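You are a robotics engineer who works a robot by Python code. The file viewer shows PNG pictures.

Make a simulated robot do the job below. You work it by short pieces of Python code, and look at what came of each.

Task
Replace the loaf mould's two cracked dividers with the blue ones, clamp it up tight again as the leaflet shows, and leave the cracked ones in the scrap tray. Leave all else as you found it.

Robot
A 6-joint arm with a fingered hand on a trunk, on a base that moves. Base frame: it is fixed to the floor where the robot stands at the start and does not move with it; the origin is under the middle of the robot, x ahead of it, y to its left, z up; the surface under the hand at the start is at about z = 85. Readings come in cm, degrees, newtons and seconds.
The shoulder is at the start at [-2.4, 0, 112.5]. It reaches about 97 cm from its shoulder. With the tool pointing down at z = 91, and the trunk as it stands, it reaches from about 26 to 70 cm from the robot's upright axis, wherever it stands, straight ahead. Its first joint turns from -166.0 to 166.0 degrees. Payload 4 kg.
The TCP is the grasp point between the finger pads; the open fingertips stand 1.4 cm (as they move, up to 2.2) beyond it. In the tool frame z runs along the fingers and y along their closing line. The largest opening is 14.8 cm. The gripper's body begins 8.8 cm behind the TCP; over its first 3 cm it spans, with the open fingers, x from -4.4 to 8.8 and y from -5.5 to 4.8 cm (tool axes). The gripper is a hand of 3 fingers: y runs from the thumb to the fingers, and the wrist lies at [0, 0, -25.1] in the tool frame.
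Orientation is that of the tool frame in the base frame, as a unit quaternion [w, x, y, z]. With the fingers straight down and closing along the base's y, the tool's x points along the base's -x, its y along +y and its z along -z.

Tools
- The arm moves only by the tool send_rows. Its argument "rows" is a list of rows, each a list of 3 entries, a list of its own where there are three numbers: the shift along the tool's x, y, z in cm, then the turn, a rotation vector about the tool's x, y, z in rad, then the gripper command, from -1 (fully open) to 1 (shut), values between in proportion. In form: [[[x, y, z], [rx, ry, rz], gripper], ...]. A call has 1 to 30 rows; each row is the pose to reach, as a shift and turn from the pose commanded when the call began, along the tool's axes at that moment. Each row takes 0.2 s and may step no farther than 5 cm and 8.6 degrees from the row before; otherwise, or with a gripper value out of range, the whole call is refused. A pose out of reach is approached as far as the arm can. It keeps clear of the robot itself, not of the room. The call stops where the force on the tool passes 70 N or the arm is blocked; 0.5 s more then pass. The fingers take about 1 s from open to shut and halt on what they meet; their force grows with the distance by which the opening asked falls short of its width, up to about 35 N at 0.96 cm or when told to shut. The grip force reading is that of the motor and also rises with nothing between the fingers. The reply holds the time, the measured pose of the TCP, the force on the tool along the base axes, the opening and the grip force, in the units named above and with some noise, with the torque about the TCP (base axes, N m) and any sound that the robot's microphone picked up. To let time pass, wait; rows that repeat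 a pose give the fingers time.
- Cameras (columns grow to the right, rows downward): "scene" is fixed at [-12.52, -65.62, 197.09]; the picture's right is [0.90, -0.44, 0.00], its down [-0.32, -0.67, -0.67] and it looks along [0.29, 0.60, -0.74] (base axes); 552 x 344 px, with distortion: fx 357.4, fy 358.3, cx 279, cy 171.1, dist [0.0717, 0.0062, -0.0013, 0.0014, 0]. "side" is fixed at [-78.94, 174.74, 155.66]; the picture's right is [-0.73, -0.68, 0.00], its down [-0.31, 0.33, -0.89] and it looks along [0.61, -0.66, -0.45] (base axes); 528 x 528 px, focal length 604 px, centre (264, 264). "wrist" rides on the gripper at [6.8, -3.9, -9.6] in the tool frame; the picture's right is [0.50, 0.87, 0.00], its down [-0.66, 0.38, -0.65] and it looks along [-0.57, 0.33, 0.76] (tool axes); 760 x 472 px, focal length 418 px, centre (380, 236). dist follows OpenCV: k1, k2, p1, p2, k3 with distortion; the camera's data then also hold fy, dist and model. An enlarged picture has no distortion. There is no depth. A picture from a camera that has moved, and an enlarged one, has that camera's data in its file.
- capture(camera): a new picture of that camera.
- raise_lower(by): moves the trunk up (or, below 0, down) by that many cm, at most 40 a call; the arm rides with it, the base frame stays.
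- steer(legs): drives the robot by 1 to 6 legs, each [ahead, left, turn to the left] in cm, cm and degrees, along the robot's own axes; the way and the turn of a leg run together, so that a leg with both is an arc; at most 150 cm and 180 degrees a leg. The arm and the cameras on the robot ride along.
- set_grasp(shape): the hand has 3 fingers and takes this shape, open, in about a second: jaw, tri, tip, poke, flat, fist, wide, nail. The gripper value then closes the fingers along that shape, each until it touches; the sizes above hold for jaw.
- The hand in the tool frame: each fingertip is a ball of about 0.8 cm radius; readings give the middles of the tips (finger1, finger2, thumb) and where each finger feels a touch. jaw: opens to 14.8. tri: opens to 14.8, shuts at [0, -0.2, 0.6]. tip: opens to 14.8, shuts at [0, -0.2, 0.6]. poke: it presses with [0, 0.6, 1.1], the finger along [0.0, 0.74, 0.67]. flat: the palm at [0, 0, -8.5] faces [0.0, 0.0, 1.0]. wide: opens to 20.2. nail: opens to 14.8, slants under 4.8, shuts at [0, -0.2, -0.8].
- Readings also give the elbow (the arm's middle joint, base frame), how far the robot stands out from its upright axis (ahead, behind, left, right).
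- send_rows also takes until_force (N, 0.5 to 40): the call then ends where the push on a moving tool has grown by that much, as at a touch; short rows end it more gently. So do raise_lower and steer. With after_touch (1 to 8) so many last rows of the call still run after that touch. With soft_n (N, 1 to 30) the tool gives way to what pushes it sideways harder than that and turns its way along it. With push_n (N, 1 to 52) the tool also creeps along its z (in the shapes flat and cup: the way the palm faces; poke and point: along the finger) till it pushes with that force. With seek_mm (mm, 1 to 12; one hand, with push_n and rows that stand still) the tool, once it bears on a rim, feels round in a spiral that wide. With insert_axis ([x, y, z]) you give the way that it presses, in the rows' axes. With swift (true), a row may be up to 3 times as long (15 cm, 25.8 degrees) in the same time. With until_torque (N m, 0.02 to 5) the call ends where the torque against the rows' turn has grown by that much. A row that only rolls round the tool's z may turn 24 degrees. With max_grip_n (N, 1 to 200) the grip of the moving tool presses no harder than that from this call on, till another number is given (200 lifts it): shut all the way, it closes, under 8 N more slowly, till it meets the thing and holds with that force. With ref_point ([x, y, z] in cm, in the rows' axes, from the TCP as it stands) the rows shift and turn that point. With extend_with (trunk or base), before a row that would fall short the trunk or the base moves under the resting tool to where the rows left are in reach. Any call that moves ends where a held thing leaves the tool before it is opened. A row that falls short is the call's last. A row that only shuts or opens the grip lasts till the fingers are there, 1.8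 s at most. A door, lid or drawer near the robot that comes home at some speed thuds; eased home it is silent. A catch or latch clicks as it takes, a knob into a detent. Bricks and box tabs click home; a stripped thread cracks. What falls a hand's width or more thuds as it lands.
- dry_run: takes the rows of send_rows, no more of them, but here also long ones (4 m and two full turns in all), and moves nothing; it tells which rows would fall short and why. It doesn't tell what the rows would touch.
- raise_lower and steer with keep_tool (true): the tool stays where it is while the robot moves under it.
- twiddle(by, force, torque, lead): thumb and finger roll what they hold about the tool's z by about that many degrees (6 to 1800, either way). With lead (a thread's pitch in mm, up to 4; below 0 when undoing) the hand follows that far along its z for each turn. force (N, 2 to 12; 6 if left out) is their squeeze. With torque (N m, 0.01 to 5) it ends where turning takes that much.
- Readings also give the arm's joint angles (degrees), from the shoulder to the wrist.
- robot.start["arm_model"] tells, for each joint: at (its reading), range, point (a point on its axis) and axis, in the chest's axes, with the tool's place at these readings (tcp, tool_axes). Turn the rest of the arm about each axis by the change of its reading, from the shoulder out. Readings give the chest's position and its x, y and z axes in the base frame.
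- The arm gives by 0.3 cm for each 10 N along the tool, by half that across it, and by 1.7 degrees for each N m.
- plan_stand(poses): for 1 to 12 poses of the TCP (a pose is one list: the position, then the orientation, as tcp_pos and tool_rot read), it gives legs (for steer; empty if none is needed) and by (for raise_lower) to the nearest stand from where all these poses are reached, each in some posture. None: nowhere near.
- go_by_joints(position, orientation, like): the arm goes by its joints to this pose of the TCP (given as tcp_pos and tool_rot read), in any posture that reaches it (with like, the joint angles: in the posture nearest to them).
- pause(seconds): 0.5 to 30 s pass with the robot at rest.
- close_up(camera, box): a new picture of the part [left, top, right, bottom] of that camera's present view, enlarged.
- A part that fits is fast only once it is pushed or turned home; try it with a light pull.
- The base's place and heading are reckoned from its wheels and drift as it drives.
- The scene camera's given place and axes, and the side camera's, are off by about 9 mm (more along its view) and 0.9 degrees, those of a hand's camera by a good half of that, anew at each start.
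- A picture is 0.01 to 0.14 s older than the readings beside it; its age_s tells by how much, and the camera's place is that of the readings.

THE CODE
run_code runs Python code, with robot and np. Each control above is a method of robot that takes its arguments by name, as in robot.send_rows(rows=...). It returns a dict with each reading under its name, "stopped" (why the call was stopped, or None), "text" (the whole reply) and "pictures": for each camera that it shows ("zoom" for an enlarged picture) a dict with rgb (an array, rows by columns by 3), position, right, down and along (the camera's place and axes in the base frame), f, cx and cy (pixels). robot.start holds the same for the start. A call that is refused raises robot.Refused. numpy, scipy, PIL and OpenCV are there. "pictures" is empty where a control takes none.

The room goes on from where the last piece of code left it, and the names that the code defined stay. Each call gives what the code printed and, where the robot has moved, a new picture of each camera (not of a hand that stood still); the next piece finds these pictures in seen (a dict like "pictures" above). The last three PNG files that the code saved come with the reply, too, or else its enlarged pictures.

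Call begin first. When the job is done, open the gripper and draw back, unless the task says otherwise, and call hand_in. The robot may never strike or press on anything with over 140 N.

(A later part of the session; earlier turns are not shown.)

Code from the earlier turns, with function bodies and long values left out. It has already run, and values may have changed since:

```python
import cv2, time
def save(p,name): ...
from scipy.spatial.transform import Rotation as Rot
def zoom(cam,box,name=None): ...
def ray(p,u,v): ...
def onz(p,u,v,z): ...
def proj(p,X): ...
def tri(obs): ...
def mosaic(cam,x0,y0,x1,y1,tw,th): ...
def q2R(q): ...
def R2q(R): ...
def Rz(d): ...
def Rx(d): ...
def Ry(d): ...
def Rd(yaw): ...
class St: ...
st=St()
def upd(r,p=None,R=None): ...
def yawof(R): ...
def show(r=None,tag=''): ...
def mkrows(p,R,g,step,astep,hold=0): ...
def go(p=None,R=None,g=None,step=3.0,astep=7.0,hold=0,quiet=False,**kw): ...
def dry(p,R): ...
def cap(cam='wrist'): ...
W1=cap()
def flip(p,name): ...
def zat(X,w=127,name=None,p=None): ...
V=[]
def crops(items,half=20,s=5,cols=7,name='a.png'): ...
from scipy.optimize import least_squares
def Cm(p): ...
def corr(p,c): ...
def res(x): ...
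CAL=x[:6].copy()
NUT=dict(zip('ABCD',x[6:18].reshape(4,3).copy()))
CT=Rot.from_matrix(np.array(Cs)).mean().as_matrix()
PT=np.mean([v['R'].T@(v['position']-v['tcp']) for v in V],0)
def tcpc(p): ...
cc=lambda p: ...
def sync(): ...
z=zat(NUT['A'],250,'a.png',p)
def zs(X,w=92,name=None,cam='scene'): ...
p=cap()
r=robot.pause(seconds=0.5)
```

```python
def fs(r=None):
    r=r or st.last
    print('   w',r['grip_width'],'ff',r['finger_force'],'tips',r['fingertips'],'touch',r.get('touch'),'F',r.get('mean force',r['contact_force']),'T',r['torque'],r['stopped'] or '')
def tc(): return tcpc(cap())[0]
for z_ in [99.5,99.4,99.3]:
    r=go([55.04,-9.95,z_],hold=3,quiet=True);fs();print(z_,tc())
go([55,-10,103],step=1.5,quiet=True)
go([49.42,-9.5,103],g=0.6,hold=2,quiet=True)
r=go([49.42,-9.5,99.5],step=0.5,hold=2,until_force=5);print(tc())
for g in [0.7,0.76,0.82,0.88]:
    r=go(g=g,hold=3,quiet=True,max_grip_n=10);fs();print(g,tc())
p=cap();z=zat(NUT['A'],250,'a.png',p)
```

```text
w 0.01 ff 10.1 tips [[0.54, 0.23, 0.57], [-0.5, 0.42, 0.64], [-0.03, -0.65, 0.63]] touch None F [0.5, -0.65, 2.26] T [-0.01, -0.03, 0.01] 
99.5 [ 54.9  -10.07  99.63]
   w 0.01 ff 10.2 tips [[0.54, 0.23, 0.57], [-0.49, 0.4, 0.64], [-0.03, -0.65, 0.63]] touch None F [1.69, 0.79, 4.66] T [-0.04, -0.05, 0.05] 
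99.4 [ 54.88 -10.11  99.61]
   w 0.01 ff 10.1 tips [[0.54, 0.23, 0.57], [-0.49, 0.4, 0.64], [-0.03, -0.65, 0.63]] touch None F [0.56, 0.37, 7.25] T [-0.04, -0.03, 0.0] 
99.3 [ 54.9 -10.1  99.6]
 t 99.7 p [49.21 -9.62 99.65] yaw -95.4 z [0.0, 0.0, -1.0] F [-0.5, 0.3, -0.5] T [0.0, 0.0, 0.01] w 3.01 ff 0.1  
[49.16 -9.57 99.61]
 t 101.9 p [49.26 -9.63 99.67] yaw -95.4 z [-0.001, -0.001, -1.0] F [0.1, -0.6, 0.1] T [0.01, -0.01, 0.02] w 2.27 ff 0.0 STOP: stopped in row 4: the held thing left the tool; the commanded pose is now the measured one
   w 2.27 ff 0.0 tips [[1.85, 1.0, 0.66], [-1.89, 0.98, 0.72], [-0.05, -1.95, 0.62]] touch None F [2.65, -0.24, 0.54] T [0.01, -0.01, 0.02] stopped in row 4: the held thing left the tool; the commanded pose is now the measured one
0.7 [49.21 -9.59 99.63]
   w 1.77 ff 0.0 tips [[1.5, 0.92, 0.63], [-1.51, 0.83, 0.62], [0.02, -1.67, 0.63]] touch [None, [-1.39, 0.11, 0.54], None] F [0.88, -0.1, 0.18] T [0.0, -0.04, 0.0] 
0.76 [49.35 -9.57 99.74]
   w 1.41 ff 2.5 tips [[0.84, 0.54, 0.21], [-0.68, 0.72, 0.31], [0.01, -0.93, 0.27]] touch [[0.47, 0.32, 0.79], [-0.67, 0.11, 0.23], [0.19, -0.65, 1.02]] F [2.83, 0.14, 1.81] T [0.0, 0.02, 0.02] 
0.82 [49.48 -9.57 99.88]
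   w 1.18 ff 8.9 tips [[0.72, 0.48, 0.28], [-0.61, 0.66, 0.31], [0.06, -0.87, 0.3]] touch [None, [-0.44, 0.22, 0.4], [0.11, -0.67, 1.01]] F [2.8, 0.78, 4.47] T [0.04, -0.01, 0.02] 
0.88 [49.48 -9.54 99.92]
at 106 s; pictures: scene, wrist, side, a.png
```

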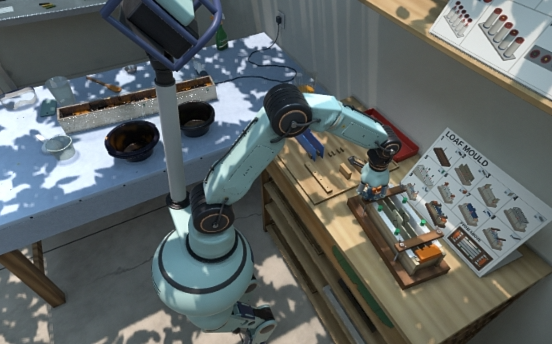

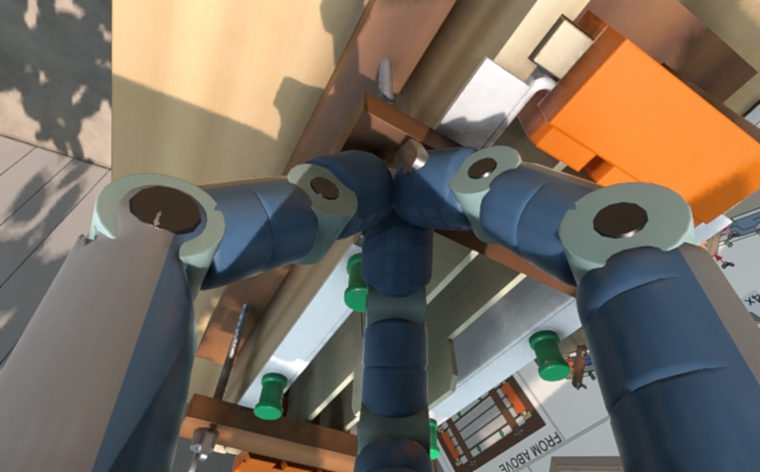

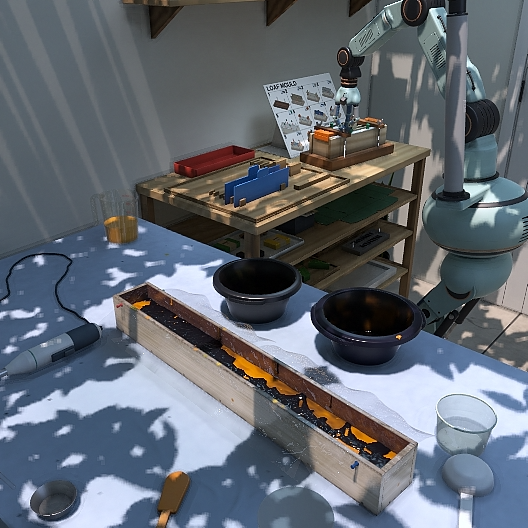

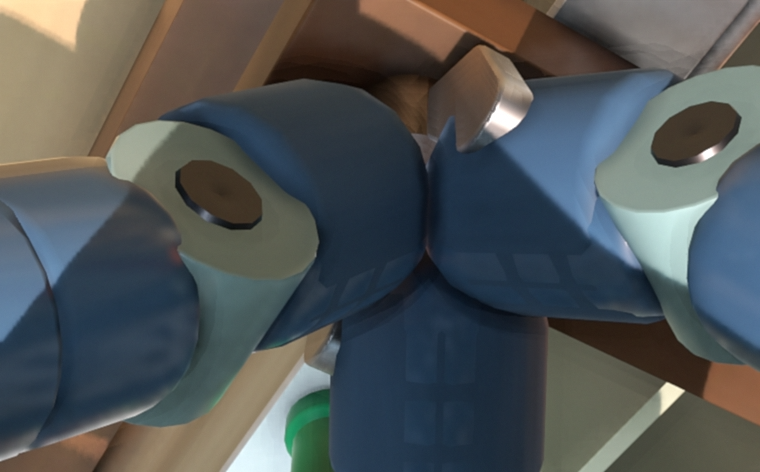

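```python
def resync(pr=False):
    p=cap();pc,Rc=tcpc(p)
    if pr: print('resync',pc-st.p,np.degrees(Rot.from_matrix(Rc@st.R.T).as_rotvec()))
    st.p=pc;st.R=Rc;return p
r=go(g=0.55,hold=2,quiet=True)
go(st.p+[0,0,4],step=1.5,hold=1,quiet=True);resync(True)
go([52,-10,108],Rd(-95.5),quiet=True)
r=robot.set_grasp(shape='nail');st.g=-1
go([55,-10,103],g=0.85,hold=3,quiet=True);fs();resync(True)
go([55,-10,99.6],Rd(-95.5),step=1,hold=1,quiet=True,until_force=4);print(tc())
r=go([55.0,-10.0,97.6],step=0.1,until_force=3);fs();print(tc())
p=cap();z=zat([55,-10,98.2],250,'a.png',p);zs([55,-10,98.2],88,'c.png','side');
```

```text
resync [0.09 0.03 0.25] [ 0.   -0.1  -0.14]
   w 6.27 ff 0.1 tips [[2.56, 1.55, -0.67], [-2.9, 1.62, -0.53], [0.01, -4.62, 0.65]] touch None F [0.25, -0.18, 0.03] T [-0.03, 0.0, 0.02] 
resync [-0.04 -0.05  0.04] [-0.11 -0.04 -0.03]
[55.03 -9.97 99.66]
 t 119.5 p [55.21 -9.81 97.86] yaw -95.4 z [-0.001, -0.001, -1.0] F [-0.4, 0.0, 0.7] T [-0.02, 0.02, -0.03] w 1.2 ff 0.2 STOP: stopped in row 17: the force on the tool changed by as much as was asked; the commanded pose now lies on the row's line, as far along as the tool got
   w 1.2 ff 0.2 tips [[1.25, 0.68, -0.86], [-1.26, 0.67, -0.79], [-0.01, -1.27, -0.85]] touch [None, None, [-0.09, -1.26, 0.03]] F [-0.4, 0.0, 0.7] T [-0.02, 0.02, -0.03] stopped in row 17: the force on the tool changed by as much as was asked; the commanded pose now lies on the row's line, as far along as the tool got
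[55.02 -9.8  97.85]
at 119 s; pictures: scene, wrist, side, a.png, c.png
```

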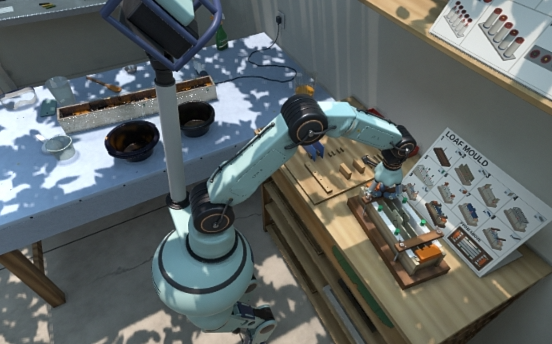

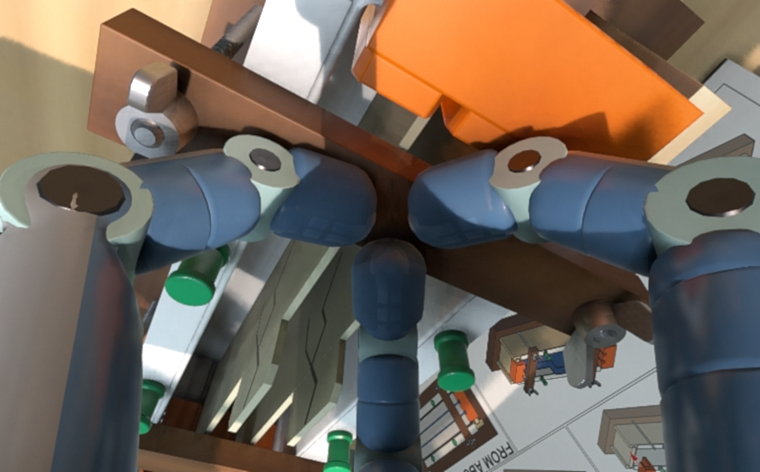

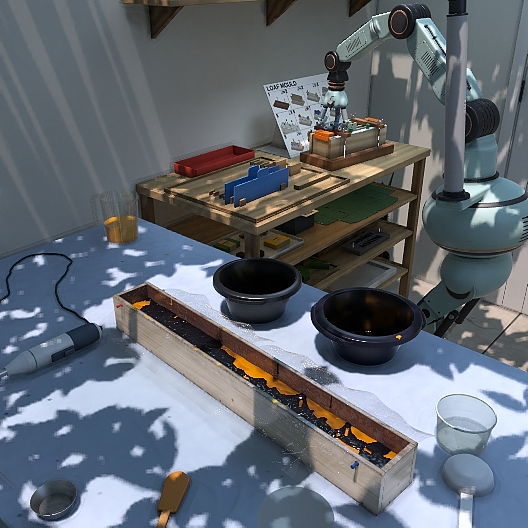

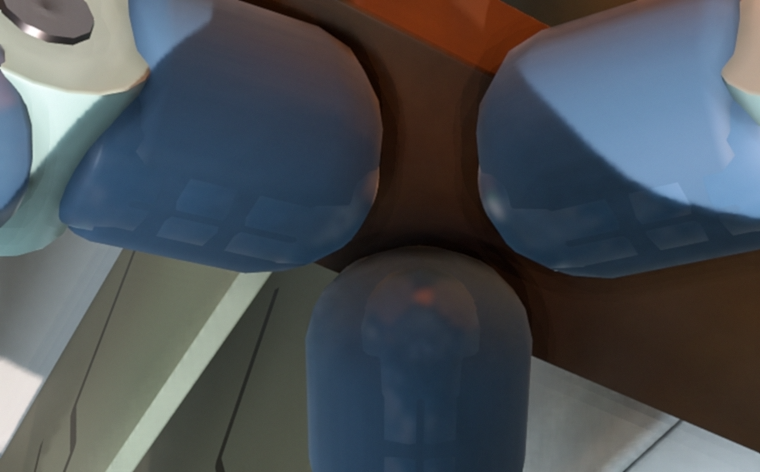

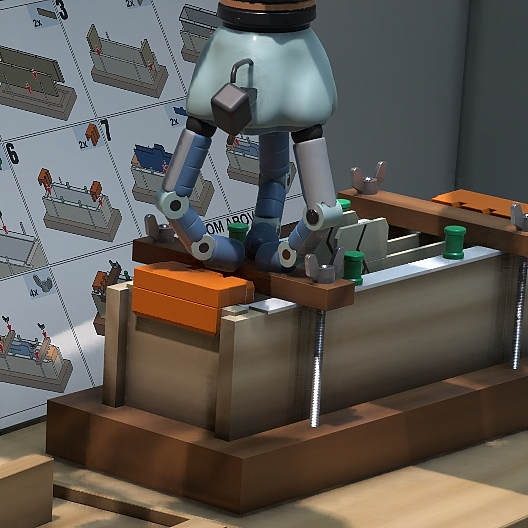

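```python
go(st.p+[0,0,1],step=1,hold=2,quiet=True);resync(True)
go([55,-10,98.8],Rd(-95.5),hold=1,quiet=True)
for z_ in [98.4,98.3,98.2,98.1,98.0,97.9,97.8,97.7]:
    r=go([55,-10,z_],hold=3,quiet=True);fs();print(z_,tc())
    if r['mean force'][2]>6:break
go([55,-10,103],step=1.5,hold=1,quiet=True);resync(True)
```

```text
resync [-0.32 -0.03  0.18] [ 0.18 -0.02 -0.14]
   w 1.19 ff 0.2 tips [[1.25, 0.68, -0.86], [-1.26, 0.67, -0.79], [-0.01, -1.27, -0.85]] touch None F [0.18, -0.37, -0.22] T [0.0, 0.02, 0.01] 
98.4 [ 55.24 -10.07  98.38]
   w 1.19 ff 0.0 tips [[1.25, 0.68, -0.86], [-1.26, 0.67, -0.79], [-0.01, -1.27, -0.85]] touch None F [0.05, 0.37, -0.09] T [0.0, 0.03, 0.03] 
98.3 [ 55.22 -10.05  98.31]
   w 1.19 ff 0.0 tips [[1.25, 0.68, -0.86], [-1.26, 0.67, -0.79], [-0.01, -1.27, -0.85]] touch None F [0.11, -0.25, -0.06] T [-0.01, -0.03, 0.02] 
98.2 [ 55.18 -10.12  98.15]
   w 1.19 ff 0.0 tips [[1.25, 0.68, -0.86], [-1.26, 0.67, -0.79], [-0.01, -1.27, -0.85]] touch None F [-0.07, 0.24, -0.01] T [0.0, -0.01, 0.01] 
98.1 [ 55.18 -10.12  98.1 ]
   w 1.19 ff 0.0 tips [[1.25, 0.68, -0.86], [-1.26, 0.67, -0.79], [-0.01, -1.27, -0.85]] touch None F [0.09, 0.14, -0.22] T [0.02, 0.01, 0.03] 
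98.0 [ 55.16 -10.11  97.87]
   w 1.19 ff 0.1 tips [[1.25, 0.68, -0.86], [-1.26, 0.67, -0.79], [-0.01, -1.27, -0.85]] touch [None, [-1.23, 0.66, -0.01], [-0.05, -1.25, -0.1]] F [0.55, -0.43, 1.46] T [-0.01, -0.01, 0.0] 
97.9 [ 55.07 -10.06  97.93]
   w 1.12 ff 0.0 tips [[1.25, 0.68, -0.86], [-1.14, 0.69, -0.85], [-0.01, -1.27, -0.85]] touch [None, [-1.1, 0.6, -0.06], [0.05, -1.28, -0.09]] F [0.55, -0.23, 4.74] T [-0.04, -0.01, -0.01] 
97.8 [ 55.07 -10.06  97.93]
   w 1.23 ff 0.0 tips [[1.25, 0.68, -0.86], [-1.08, 0.76, -0.94], [0.03, -1.28, -0.95]] touch [[1.21, 0.66, -0.08], [-1.11, 0.62, -0.15], [-0.01, -1.38, -0.04]] F [0.21, -0.16, 6.01] T [0.01, 0.02, 0.06] 
97.7 [ 55.19 -10.14  97.85]
resync [ 0.06 -0.32 -0.07] [ 0.02 -0.04 -0.03]
at 129 s; pictures: scene, wrist, side
```

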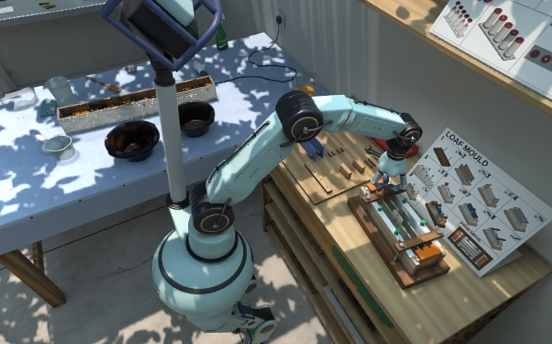

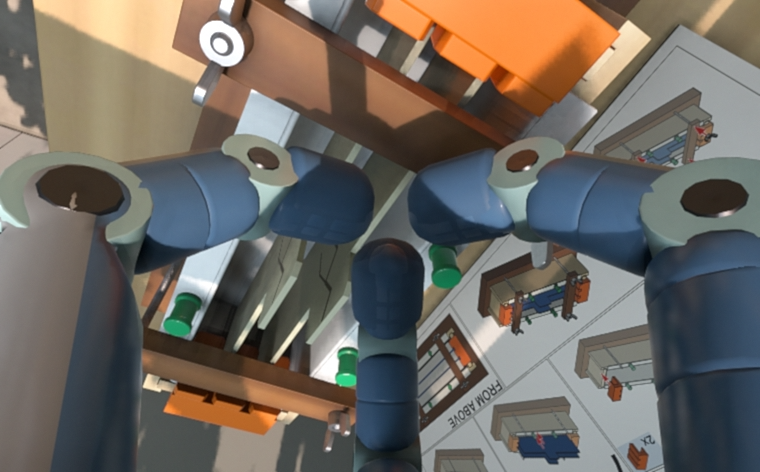

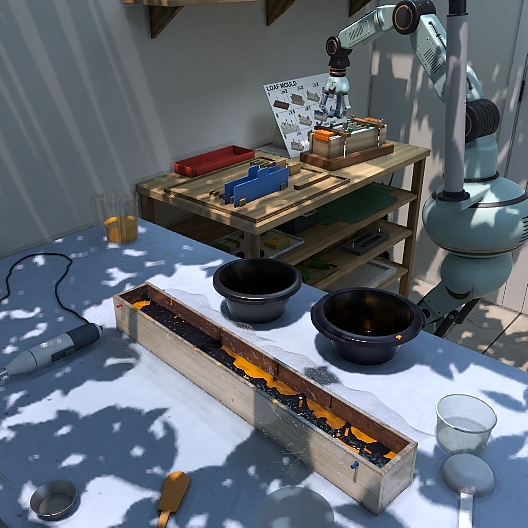

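```python
def res2(x):
    return np.r_[res(x),(x[8]-98.84)*100]
sol=least_squares(res2,np.r_[CAL,np.concatenate([NUT[n] for n in 'ABCD'])],loss='linear');x=sol.x
print(x[:3],np.degrees(x[3:6]));print(x[6:].reshape(4,3),np.sqrt(np.mean(res(x)[:-6]**2)))
CAL=x[:6].copy();NUT=dict(zip('ABCD',x[6:18].reshape(4,3).copy()))
go([53,-10,103],Rd(-95.5),hold=2,quiet=True)
p0=cap();z0=zat(NUT['A'],190,'a.png',p0);u0,v0=proj(cc(z0),NUT['A']);u0=int(u0);v0=int(v0)
T=cv2.cvtColor(z0['rgb'],cv2.COLOR_RGB2GRAY)[max(v0-70,0):v0+70,u0-70:u0+70];oy=v0-max(v0-70,0)
def sub(m):
    j,i=np.unravel_index(np.argmax(m),m.shape);dx=dy=0
    if 0<i<m.shape[1]-1: dx=.5*(m[j,i-1]-m[j,i+1])/(m[j,i-1]-2*m[j,i]+m[j,i+1])
    if 0<j<m.shape[0]-1: dy=.5*(m[j-1,i]-m[j+1,i])/(m[j-1,i]-2*m[j,i]+m[j+1,i])
    return i+dx,j+dy,m[j,i]
for d in [[0,0,0],[0,.1,0],[0,.2,0],[0,.3,0],[0,.4,0],[0,.2,0],[0,0,0],[.2,0,0],[.4,0,0],[0,0,0],[0,0,3],[0,0,0],[-2,0,0],[0,0,0]]:
    r=go(np.array([53,-10,103])+d,hold=2,quiet=True)
    if abs(np.array(d)).max()>1: continue
    p=cap();z=zat(NUT['A'],190,None,p)
    i,j,s=sub(cv2.matchTemplate(cv2.cvtColor(z['rgb'],cv2.COLOR_RGB2GRAY),T,cv2.TM_CCOEFF_NORMED))
    X=onz(cc(z),i+70,j+oy,98.84)
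    # same pixel with the commanded pose
    zc=dict(z);zc['position']=st.p+st.R@PT;zc['right'],zc['down'],zc['along']=(st.R@CT).T
    print(d,'cam-cmd',tcpc(p)[0]-st.p,'read-cmd',np.array(r['tcp_pos'])-st.p,'nut by cam pose',X[:2],'nut by cmd pose',onz(cc(zc),i+70,j+oy,98.84)[:2],round(s,2))
```

```text
[-0.19  0.23  1.23] [ 0.29 -0.18 -0.32]
[[ 49.38  -9.42  98.84]
 [ 62.93 -10.73  98.79]
 [ 47.58 -29.28  98.92]
 [ 60.9  -30.64  98.92]] 1.023928019257745
[0, 0, 0] cam-cmd [ 0.2   0.23 -0.  ] read-cmd [0.07 0.14 0.07] nut by cam pose [49.38 -9.42] nut by cmd pose [49.19 -9.65] 1.0
[0, 0.1, 0] cam-cmd [ 0.2   0.13 -0.  ] read-cmd [0.08 0.04 0.07] nut by cam pose [49.38 -9.42] nut by cmd pose [49.19 -9.54] 0.99
[0, 0.2, 0] cam-cmd [0.11 0.09 0.05] read-cmd [0.26 0.15 0.02] nut by cam pose [49.25 -9.47] nut by cmd pose [49.14 -9.54] 0.98
[0, 0.3, 0] cam-cmd [0.06 0.22 0.07] read-cmd [0.19 0.19 0.17] nut by cam pose [49.27 -9.46] nut by cmd pose [49.21 -9.66] 0.9
[0, 0.4, 0] cam-cmd [-0.09  0.18  0.1 ] read-cmd [0.11 0.04 0.06] nut by cam pose [49.21 -9.48] nut by cmd pose [49.3 -9.6] 0.87
[0, 0.2, 0] cam-cmd [0.23 0.27 0.01] read-cmd [0.2  0.26 0.19] nut by cam pose [49.49 -9.4 ] nut by cmd pose [49.26 -9.67] 0.92
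[0, 0, 0] cam-cmd [ 0.1   0.24 -0.03] read-cmd [0.1  0.13 0.08] nut by cam pose [49.38 -9.34] nut by cmd pose [49.28 -9.59] 0.99
[0.2, 0, 0] cam-cmd [0.04 0.19 0.  ] read-cmd [0.22 0.19 0.  ] nut by cam pose [49.31 -9.49] nut by cmd pose [49.27 -9.67] 1.0
[0.4, 0, 0] cam-cmd [0.08 0.18 0.15] read-cmd [0.14 0.13 0.23] nut by cam pose [49.37 -9.4 ] nut by cmd pose [49.29 -9.53] 0.98
[0, 0, 0] cam-cmd [-0.03  0.28  0.09] read-cmd [0.17 0.29 0.06] nut by cam pose [49.24 -9.42] nut by cmd pose [49.29 -9.66] 0.99
[0, 0, 0] cam-cmd [ 0.12 -0.02 -0.22] read-cmd [ 0.07  0.1  -0.34] nut by cam pose [49.3  -9.52] nut by cmd pose [49.16 -9.59] 0.95
[0, 0, 0] cam-cmd [-0.1   0.28 -0.07] read-cmd [ 0.09  0.05 -0.12] nut by cam pose [49.3  -9.36] nut by cmd pose [49.4  -9.67] 0.99
at 140 s; pictures: scene, wrist, side, a.png
```

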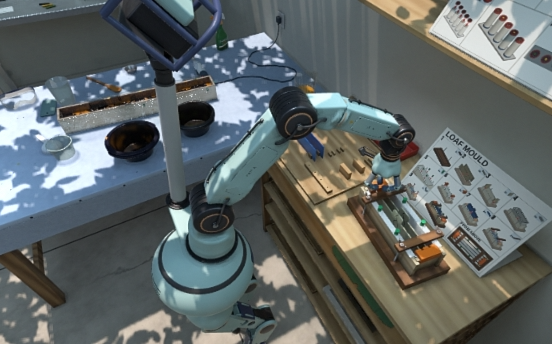

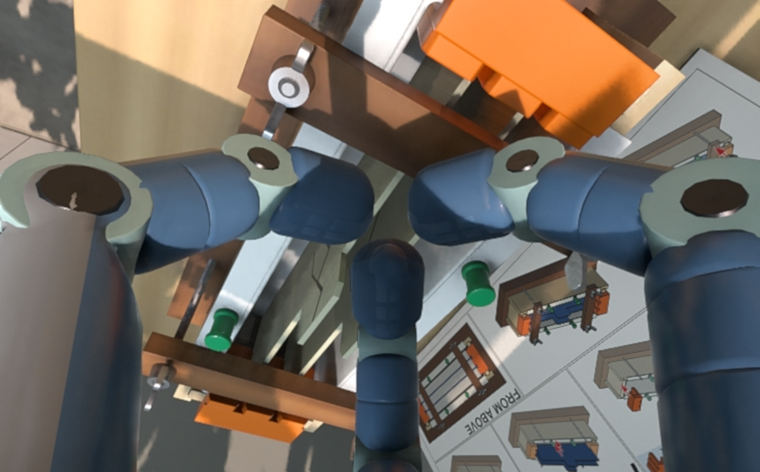

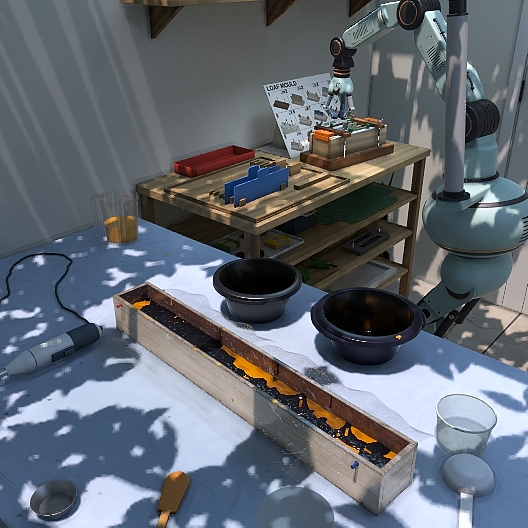

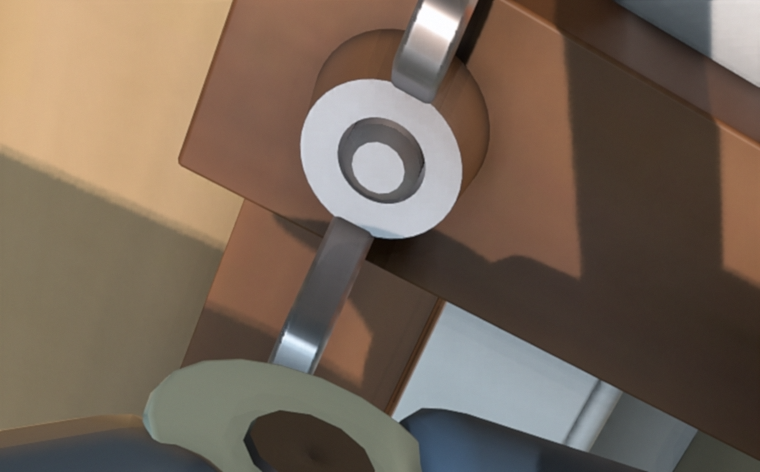

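```python
st.n=10; st.p=st.p+np.array([0.09,0.18,0.02])
_upd=upd
def upd(r,p=None,R=None):
    if p is None or r['stopped']: st.n=0
    return _upd(r,p,R)
def est(cam=True,pr=False):
    "free air only: blend the measured pose into the tracked commanded pose"
    ms=[(np.array(st.last['tcp_pos'],float),q2R(st.last['tool_rot']))]
    p=None
    if cam: p=cap();ms.append(tcpc(p))
    for pm,Rm in ms:
        st.n=min(st.n+1,14);k=1/st.n
        if pr: print('  est',pm-st.p,st.n)
        st.p=st.p+k*(pm-st.p);st.R=Rot.from_rotvec(k*Rot.from_matrix(Rm@st.R.T).as_rotvec()).as_matrix()@st.R
    return p
A=NUT['A']
go([A[0],A[1],103],Rd(-95.5),g=0.6,hold=3,quiet=True);est(pr=True)
go([A[0],A[1],100.8],Rd(-95.5),hold=2,quiet=True);p=est(pr=True);zat(A,250,'a.png',p)
r=go([A[0],A[1],98.1],Rd(-95.5),step=0.5,hold=2,until_force=5);fs();p=est(pr=True);zat(A,250,'b.png',p)
r=go(g=1,hold=8,quiet=True,max_grip_n=5);fs();print(tc())
r=go(g=1,hold=4,quiet=True,max_grip_n=12);fs();print(tc())
zat(A,250,'c.png');
```

```text
est [-0.31  0.21 -0.18] 11
  est [-0.27 -0.03 -0.22] 12
  est [-0.16  0.07 -0.13] 13
  est [-0.12 -0.02 -0.13] 14
 t 143.8 p [49.46 -9.57 98.26] yaw -95.4 z [-0.001, -0.001, -1.0] F [-0.2, 0.6, 0.1] T [0.01, 0.0, 0.01] w 2.78 ff 0.0  
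   w 2.78 ff 0.0 tips [[2.01, 1.1, -0.81], [-1.96, 1.11, -0.83], [-0.04, -2.25, -0.82]] touch None F [0.15, -0.05, 0.0] T [0.01, 0.0, 0.01] 
  est [ 0.08 -0.15  0.16] 14
  est [-0.08  0.03  0.03] 14
   w 0.98 ff 5.4 tips [[1.11, 0.74, -0.86], [-0.9, 0.71, -0.6], [-0.01, -1.35, -0.9]] touch [[1.04, 0.15, -0.65], [-0.66, 0.24, -0.6], [0.1, -0.72, -0.76]] F [1.76, -1.41, 0.26] T [0.03, 0.02, 0.03] 
[49.52 -9.75 98.17]
   w 0.96 ff 12.5 tips [[1.0, 0.66, -0.96], [-0.73, 0.76, -0.69], [-0.01, -1.35, -0.9]] touch [[0.82, 0.05, -0.53], [-0.53, 0.21, -0.39], [0.16, -0.72, -0.23]] F [2.38, -2.88, 0.09] T [0.03, 0.0, -0.02] 
[49.52 -9.77 98.16]
at 148 s; pictures: scene, wrist, side, a.png, b.png, c.png
```

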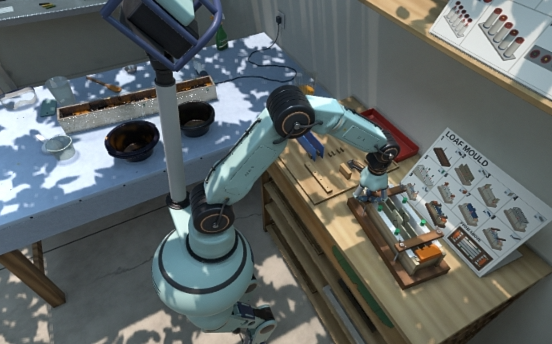

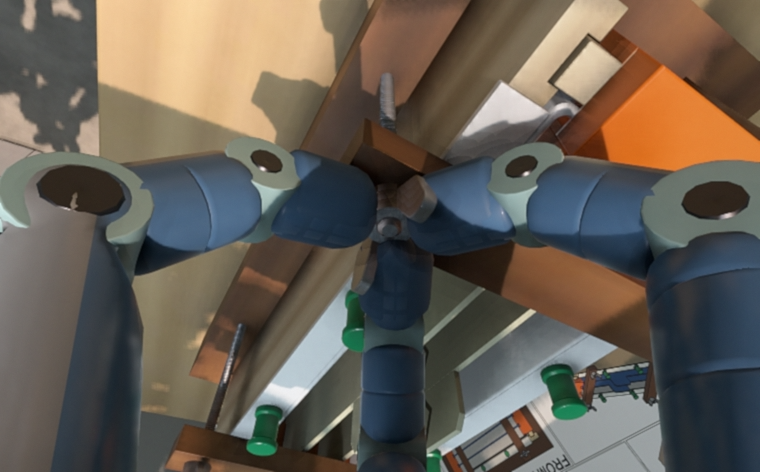

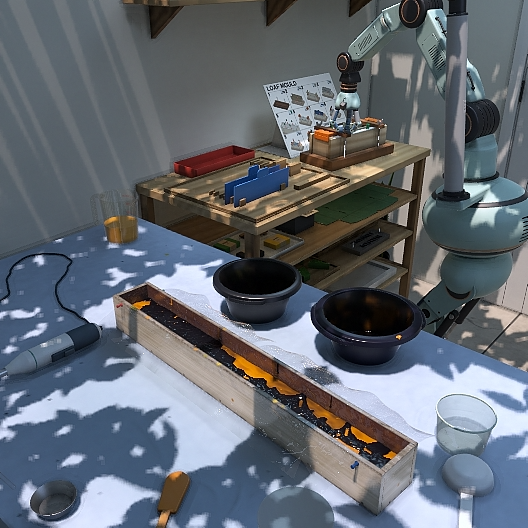

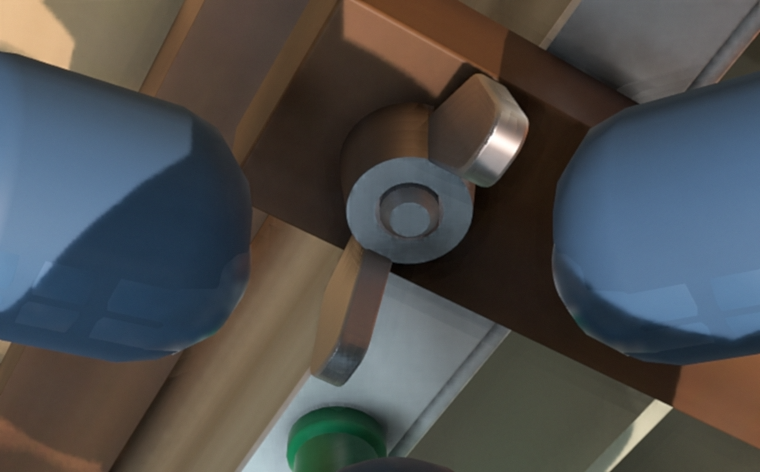

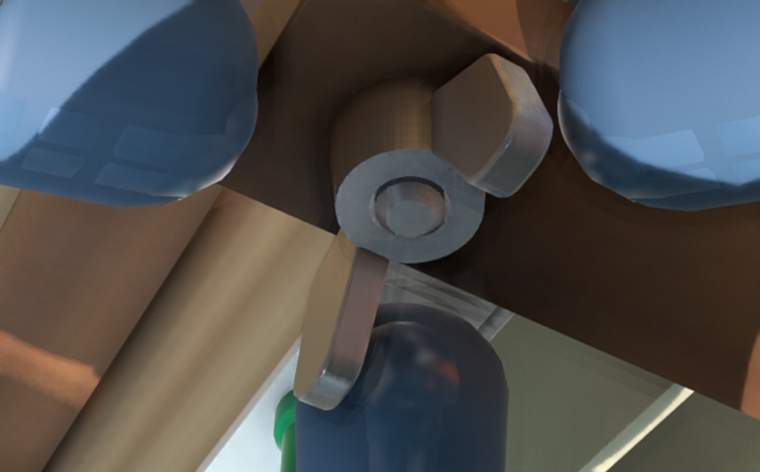

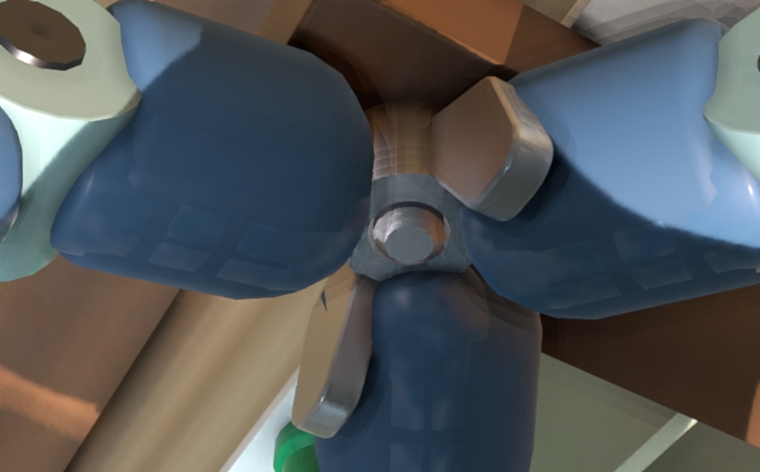

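```python
r=go(g=1,hold=3,quiet=True,max_grip_n=20);fs()
for yaw in [-92,-88,-84,-80,-75,-70,-60]:
    r=go(R=Rd(yaw),astep=2,hold=2,quiet=True);print(yaw,round(yawof(q2R(r['tool_rot'])),1),end='');fs()
    if r['stopped'] or abs(r['torque'][2])>0.7 or np.linalg.norm(r['mean force'])>15: break
zat(A,250,'c.png');
```

```text
w 0.84 ff 20.5 tips [[1.0, 0.71, -0.88], [-0.83, 0.65, -0.68], [-0.01, -1.35, -0.9]] touch [[0.68, 0.15, -0.31], [-0.57, 0.3, -0.21], [0.08, -0.78, -0.12]] F [1.59, -3.26, 0.24] T [0.0, 0.03, 0.01] 
-92 -92.1   w 0.81 ff 19.7 tips [[1.0, 0.71, -0.88], [-0.83, 0.65, -0.68], [0.0, -1.25, -0.73]] touch [[0.67, 0.29, -0.34], [-0.45, 0.33, -0.1], [0.08, -0.81, -0.21]] F [2.76, -0.78, -0.17] T [-0.02, 0.03, -0.05] 
-88 -88.1   w 0.79 ff 20.3 tips [[1.0, 0.71, -0.88], [-0.88, 0.56, -0.77], [0.0, -1.25, -0.73]] touch [[0.75, 0.13, -0.33], [-0.45, 0.26, -0.12], [0.14, -0.75, -0.24]] F [1.41, -3.44, -0.06] T [0.05, 0.02, -0.06] 
-84 -84.1   w 0.8 ff 19.7 tips [[1.0, 0.71, -0.88], [-0.88, 0.56, -0.77], [0.0, -1.25, -0.73]] touch [[0.69, 0.11, -0.34], [-0.46, 0.17, -0.11], [0.14, -0.84, -0.08]] F [1.63, -3.11, 0.22] T [0.04, 0.04, -0.06] 
-80 -79.9   w 0.79 ff 19.8 tips [[1.0, 0.71, -0.88], [-0.74, 0.63, -0.66], [0.0, -1.25, -0.73]] touch [[0.7, 0.19, -0.23], [-0.49, 0.15, -0.12], [0.14, -0.77, -0.19]] F [4.57, -2.49, -0.04] T [0.05, 0.04, -0.06] 
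-75 -75.0   w 0.77 ff 19.7 tips [[1.0, 0.71, -0.88], [-0.74, 0.63, -0.66], [0.0, -1.25, -0.73]] touch [[0.66, 0.22, -0.4], [-0.5, 0.14, -0.2], [0.08, -0.79, -0.19]] F [1.36, -3.91, 2.31] T [0.05, 0.09, -0.01] 
-70 -70.0   w 0.76 ff 19.8 tips [[1.0, 0.71, -0.88], [-0.74, 0.63, -0.66], [0.0, -1.25, -0.73]] touch [[0.73, 0.22, -0.34], [-0.44, 0.12, -0.09], [0.07, -0.76, -0.18]] F [1.04, -3.03, 1.3] T [0.03, 0.06, -0.06] 
-60 -60.2   w 0.81 ff 19.4 tips [[1.13, 0.64, -0.95], [-0.74, 0.63, -0.66], [0.0, -1.25, -0.73]] touch [[0.67, 0.15, -0.21], [-0.53, 0.1, -0.19], [0.14, -0.81, -0.22]] F [3.39, 1.05, 2.23] T [0.05, 0.1, -0.05]
at 157 s; pictures: scene, wrist, side, c.png
```

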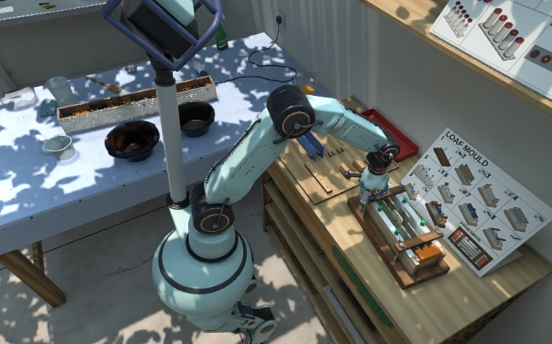

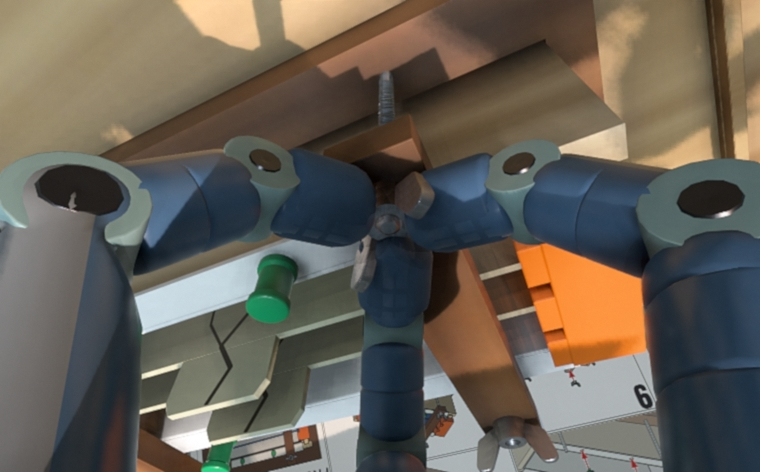

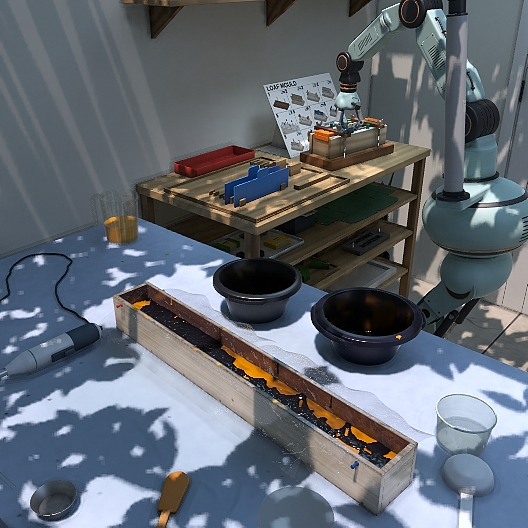

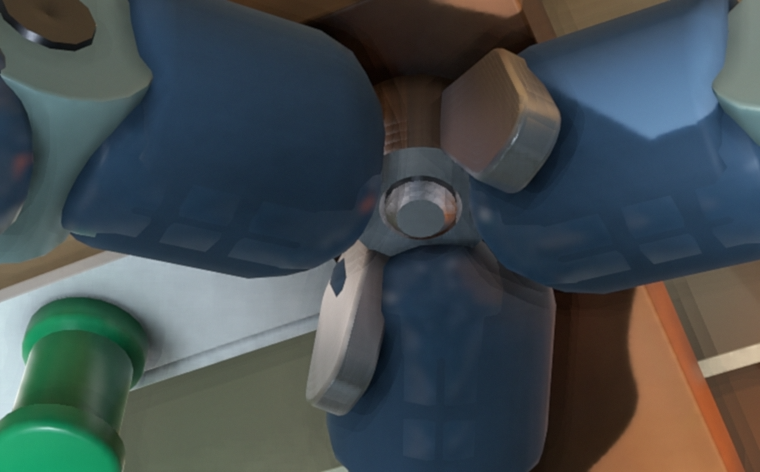

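```python
def roll(yaw1,dz=0,deg=12,g=None,hold=0,xy=None,**kw):
    "turn about the vertical tool axis to yaw1 (continuous st.yaw), rising dz"
    g=st.g if g is None else g
    while True:
        d=yaw1-st.yaw; part=abs(d)>170 or abs(d)/deg>28
        dd=np.sign(d)*min(abs(d)/2,28*deg) if part else d
        zz=dz*dd/d if d else dz
        P=st.p+[0,0,zz]
        if xy is not None: P[:2]=xy
        r=go(P,Rd(st.yaw+dd),g=g,astep=deg,hold=0 if part else hold,quiet=True,**kw)
        if r['stopped']:
            y=yawof(st.R);st.yaw=y+360*round((st.yaw+dd/2-y)/360);return r
        st.yaw+=dd;dz-=zz
        if not part: return r
st.yaw=-60
r=go(g=1,hold=1,quiet=True,max_grip_n=12)
for y in [-30,0,30,60]:
    r=roll(y,dz=0.01,deg=7,hold=2);print(y,end='');fs()
r=go(g=0.6,hold=2,quiet=True);fs()
r=go([A[0],A[1],100.8],Rd(60),step=1.5,hold=1,quiet=True);p=est(pr=True);za=zat(A,190,'a.png',p)
r=roll(-120,deg=8,hold=1);p=est(pr=True);zb=zat(A,190,'b.png',p)
print(st.last['joint angles'])
```

```text
-30   w 0.89 ff 11.3 tips [[1.13, 0.64, -0.95], [-0.74, 0.63, -0.66], [0.0, -1.39, -0.79]] touch [[0.74, 0.11, -0.4], [-0.46, 0.1, -0.25], [0.17, -0.86, -0.22]] F [5.8, -0.28, -0.16] T [-0.02, 0.05, 0.0] 
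0   w 0.89 ff 12.2 tips [[1.13, 0.64, -0.95], [-0.74, 0.63, -0.66], [-0.07, -1.41, -0.93]] touch [[0.77, 0.13, -0.28], [-0.51, 0.19, -0.21], [0.15, -0.72, -0.26]] F [1.81, 4.28, 2.34] T [-0.05, 0.02, -0.04] 
30   w 0.9 ff 12.0 tips [[1.13, 0.64, -0.95], [-0.74, 0.63, -0.66], [-0.07, -1.41, -0.93]] touch [[0.7, 0.09, -0.29], [-0.49, 0.22, -0.28], [0.2, -0.83, -0.19]] F [-0.44, 3.33, 2.41] T [-0.06, 0.0, -0.05] 
60   w 0.9 ff 11.3 tips [[1.13, 0.64, -0.95], [-0.74, 0.63, -0.66], [-0.06, -1.36, -0.86]] touch [[0.8, 0.08, -0.34], [-0.48, 0.23, -0.3], [0.18, -0.84, -0.26]] F [-2.97, 4.42, 0.46] T [-0.05, -0.03, -0.02] 
   w 2.97 ff 0.0 tips [[1.81, 1.14, -0.83], [-1.97, 1.04, -0.77], [0.06, -2.31, -0.85]] touch None F [-0.04, 0.2, 0.14] T [-0.02, 0.03, -0.01] 
  est [ 0.19 -0.02  0.  ] 14
  est [ 0.14 -0.17  0.01] 14
  est [0.07 0.12 0.13] 14
  est [-0.08  0.03 -0.04] 14
[10.7, 23.0, 0.0, 94.9, 1.7, 54.5, 18.2]
at 172 s; pictures: scene, wrist, side, a.png, b.png
```

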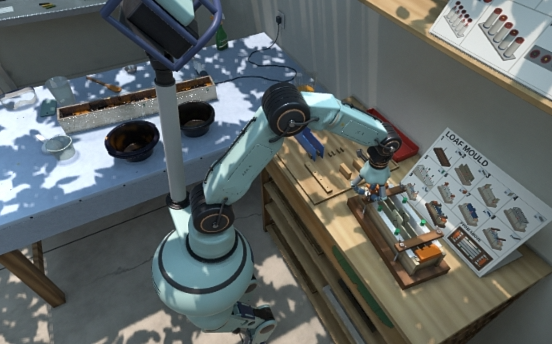

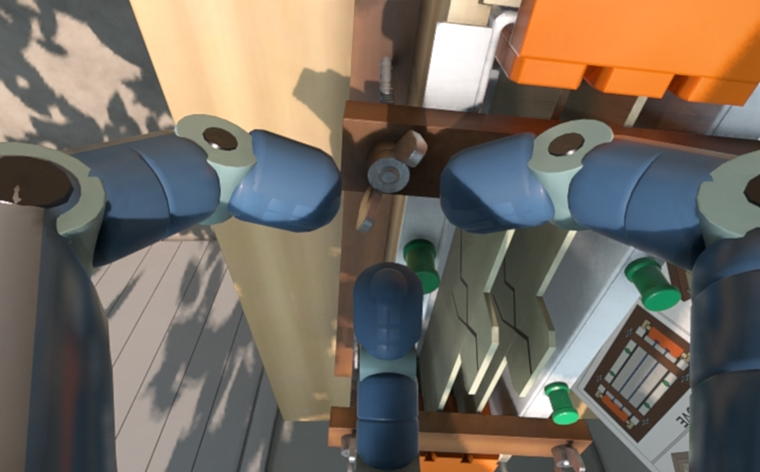

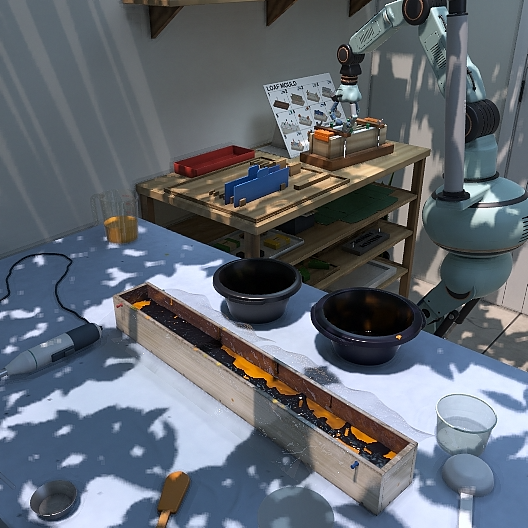

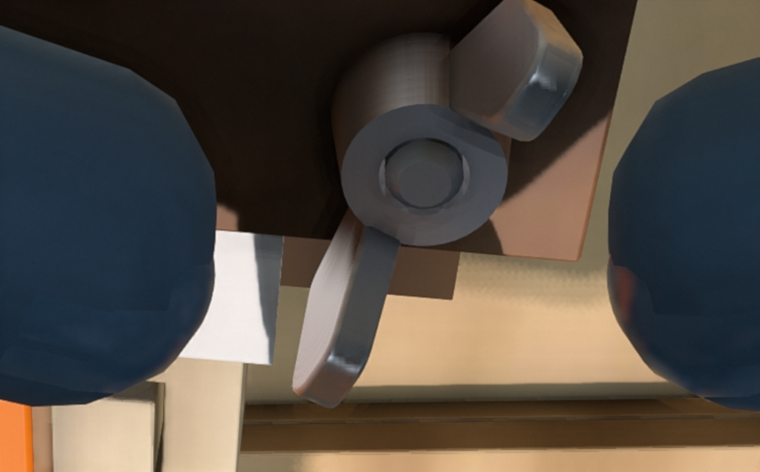

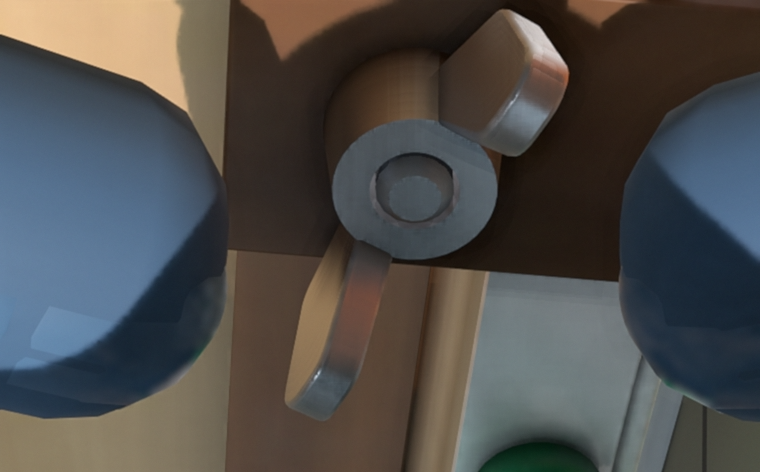

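```python
def rroll(d,dz=0.,deg=15,g=None,hold=0,pre=0,post=None,**kw):
    "pure roll about tool z by d degrees of yaw, rising dz; one call"
    g=st.g if g is None else g
    n=int(np.ceil(abs(d)/deg));rows=[[[0,0,0],[0,0,0],float(g)]]*pre
    rows=rows+[[[0,0,float(-dz*(i+1)/n)],[0,0,float(-np.radians(d)*(i+1)/n)],float(g)] for i in range(n)]
    if post is not None: rows.append([[0,0,float(-dz-post)],rows[-1][1],float(g)])
    rows+= [rows[-1]]*hold
    pe=st.p+st.R@np.array(rows[-1][0]);Re=st.R@Rot.from_rotvec(rows[-1][1]).as_matrix()
    r=robot.send_rows(rows=rows,**kw);st.g=g;upd(r,pe,Re)
    if r['stopped']:
        y=yawof(st.R);st.yaw=y+360*round((st.yaw+d/2-y)/360)
    else: st.yaw+=d
    return r
PITCH=0.1
def stroke_undo(N,zg,y0,pull=0.2,grip=10,deg=15):
    r=go([N[0],N[1],zg],Rd(y0),g=0.6,step=1.0,hold=1,quiet=True)
    f0=np.array(r['contact_force'])
    if r['stopped'] or np.linalg.norm(f0)>4: fs();return 'hit'
    est(cam=False)
    r=go(g=1,hold=4,quiet=True,max_grip_n=grip)
    if r['stopped'] or r['finger_force']<grip*0.6: r=go(g=1,hold=3,quiet=True,max_grip_n=grip)
    w=r['grip_width']
    if not 0.6<w<1.35: fs();return 'grip'
    r=rroll(180,dz=PITCH/2,deg=deg,post=pull,hold=3)
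    print('z %.2f w %.2f'%(zg,w),'F',r['mean force'],'T',r['torque'],'tips z',[t[2] for t in r['fingertips']],'w',r['grip_width'],r['stopped'] or '')
    if r['stopped']: return 'stop'
    return r
def release_back(N,zh,y0,pull=0.2):
    go(st.p-[0,0,pull],quiet=True)
    r=go(g=0.6,hold=2,quiet=True)
    r=go([N[0],N[1],zh],Rd(st.yaw),step=1.5,quiet=True);est(cam=False)
    r=rroll(y0-st.yaw,deg=22.5,hold=1);est(cam=False)
rise=0.04
for k in range(4):
    r=stroke_undo(A,98.1+rise,-120)
    if isinstance(r,str): print(r);break
    rise+=PITCH/2
    release_back(A,100.8,-120)
zb=zat(A,190,'b.png');show()
```

```text
z 98.14 w 1.15 F [-4.44, 2.36, -4.58] T [-0.02, -0.05, -0.07] tips z [-0.74, -0.83, -0.93] w 0.97 
z 98.19 w 0.97 F [-4.43, -0.17, -4.14] T [-0.04, -0.04, -0.02] tips z [-0.71, -0.81, -0.81] w 0.89 
z 98.24 w 1.16 F [-1.9, 2.49, -4.1] T [-0.04, -0.02, -0.02] tips z [-0.94, -0.8, -0.88] w 1.08 
z 98.29 w 1.15 F [-2.53, 1.74, -3.9] T [-0.07, -0.02, -0.06] tips z [-0.86, -0.73, -0.88] w 1.04 
 t 220.3 p [ 49.41  -9.39 100.86] yaw -120.3 z [0.002, -0.003, -1.0] F [-0.1, 0.2, -0.2] T [0.03, 0.01, -0.04] w 3.04 ff 0.1
at 220 s; pictures: scene, wrist, side, b.png
```

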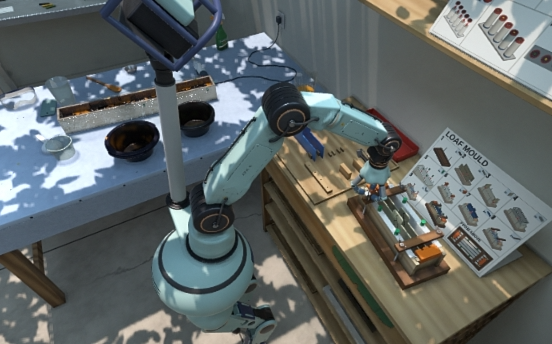

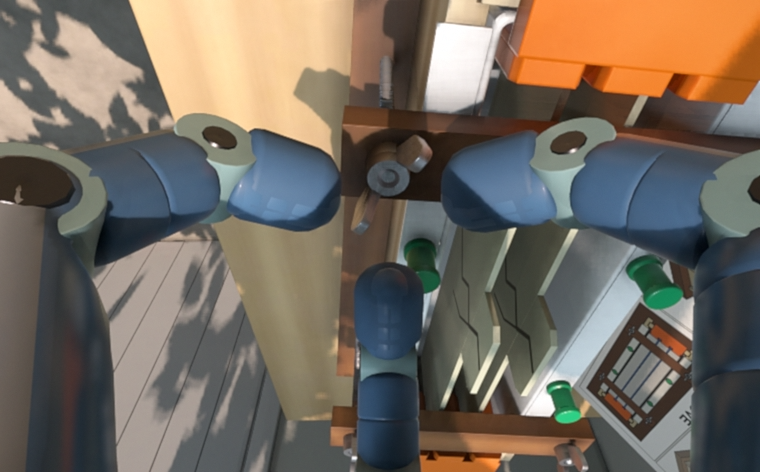

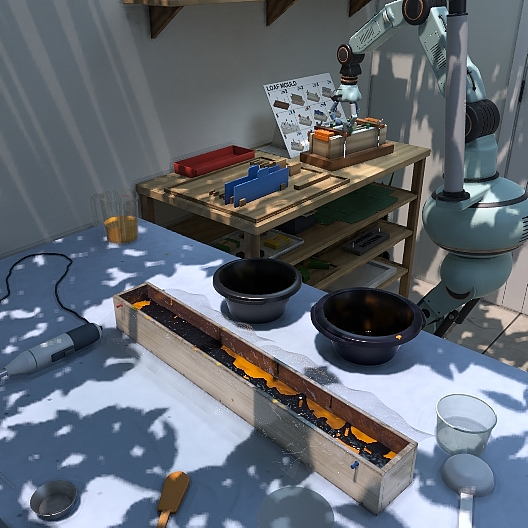

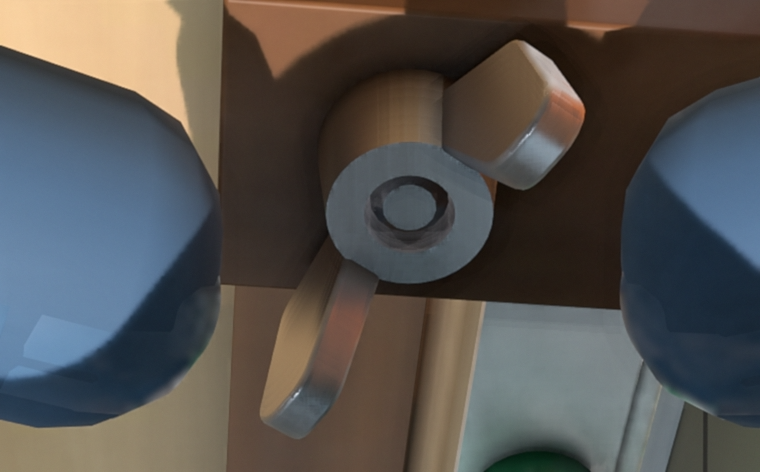

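```python
def undo(N,y0,rise,zbase,nmax=20):
    for k in range(nmax):
        r=stroke_undo(N,zbase+rise,y0)
        if isinstance(r,str): print(r);return rise,r
        rise+=PITCH/2
        if r['mean force'][2]>-1.5:
            r=go(st.p+[0,0,0.25],hold=3,quiet=True);print('   more pull',r['mean force'])
            if r['mean force'][2]>-1.5: return rise,'free'
            go(st.p-[0,0,0.25],quiet=True)
        release_back(N,zbase+rise+2.5,y0)
    return rise,'more'
rise,s=undo(A,-120,rise,98.1,8);print(rise,s)
zb=zat(A,190,'b.png');show()
```

```text
z 98.34 w 1.20 F [0.29, 3.59, -3.61] T [-0.09, -0.03, -0.05] tips z [-0.84, -0.78, -0.91] w 1.16 
z 98.39 w 1.01 F [-1.37, 3.42, -4.05] T [-0.04, -0.01, -0.04] tips z [-0.75, -0.79, -0.83] w 0.95 
z 98.44 w 1.17 F [0.08, 3.12, -4.51] T [-0.05, 0.02, -0.04] tips z [-0.97, -0.83, -0.86] w 1.17 
z 98.49 w 1.23 F [0.85, 1.66, -0.97] T [0.01, -0.02, -0.02] tips z [-1.02, -0.9, -0.91] w 1.28 
   more pull [0.1, 0.41, 0.02]
0.43999999999999995 free
 t 262.9 p [49.41 -9.54 99.2 ] yaw 60.0 z [-0.002, -0.001, -1.0] F [0.6, -0.2, 0.2] T [-0.01, -0.04, 0.02] w 1.27 ff 6.9
at 263 s; pictures: scene, wrist, side, b.png
```

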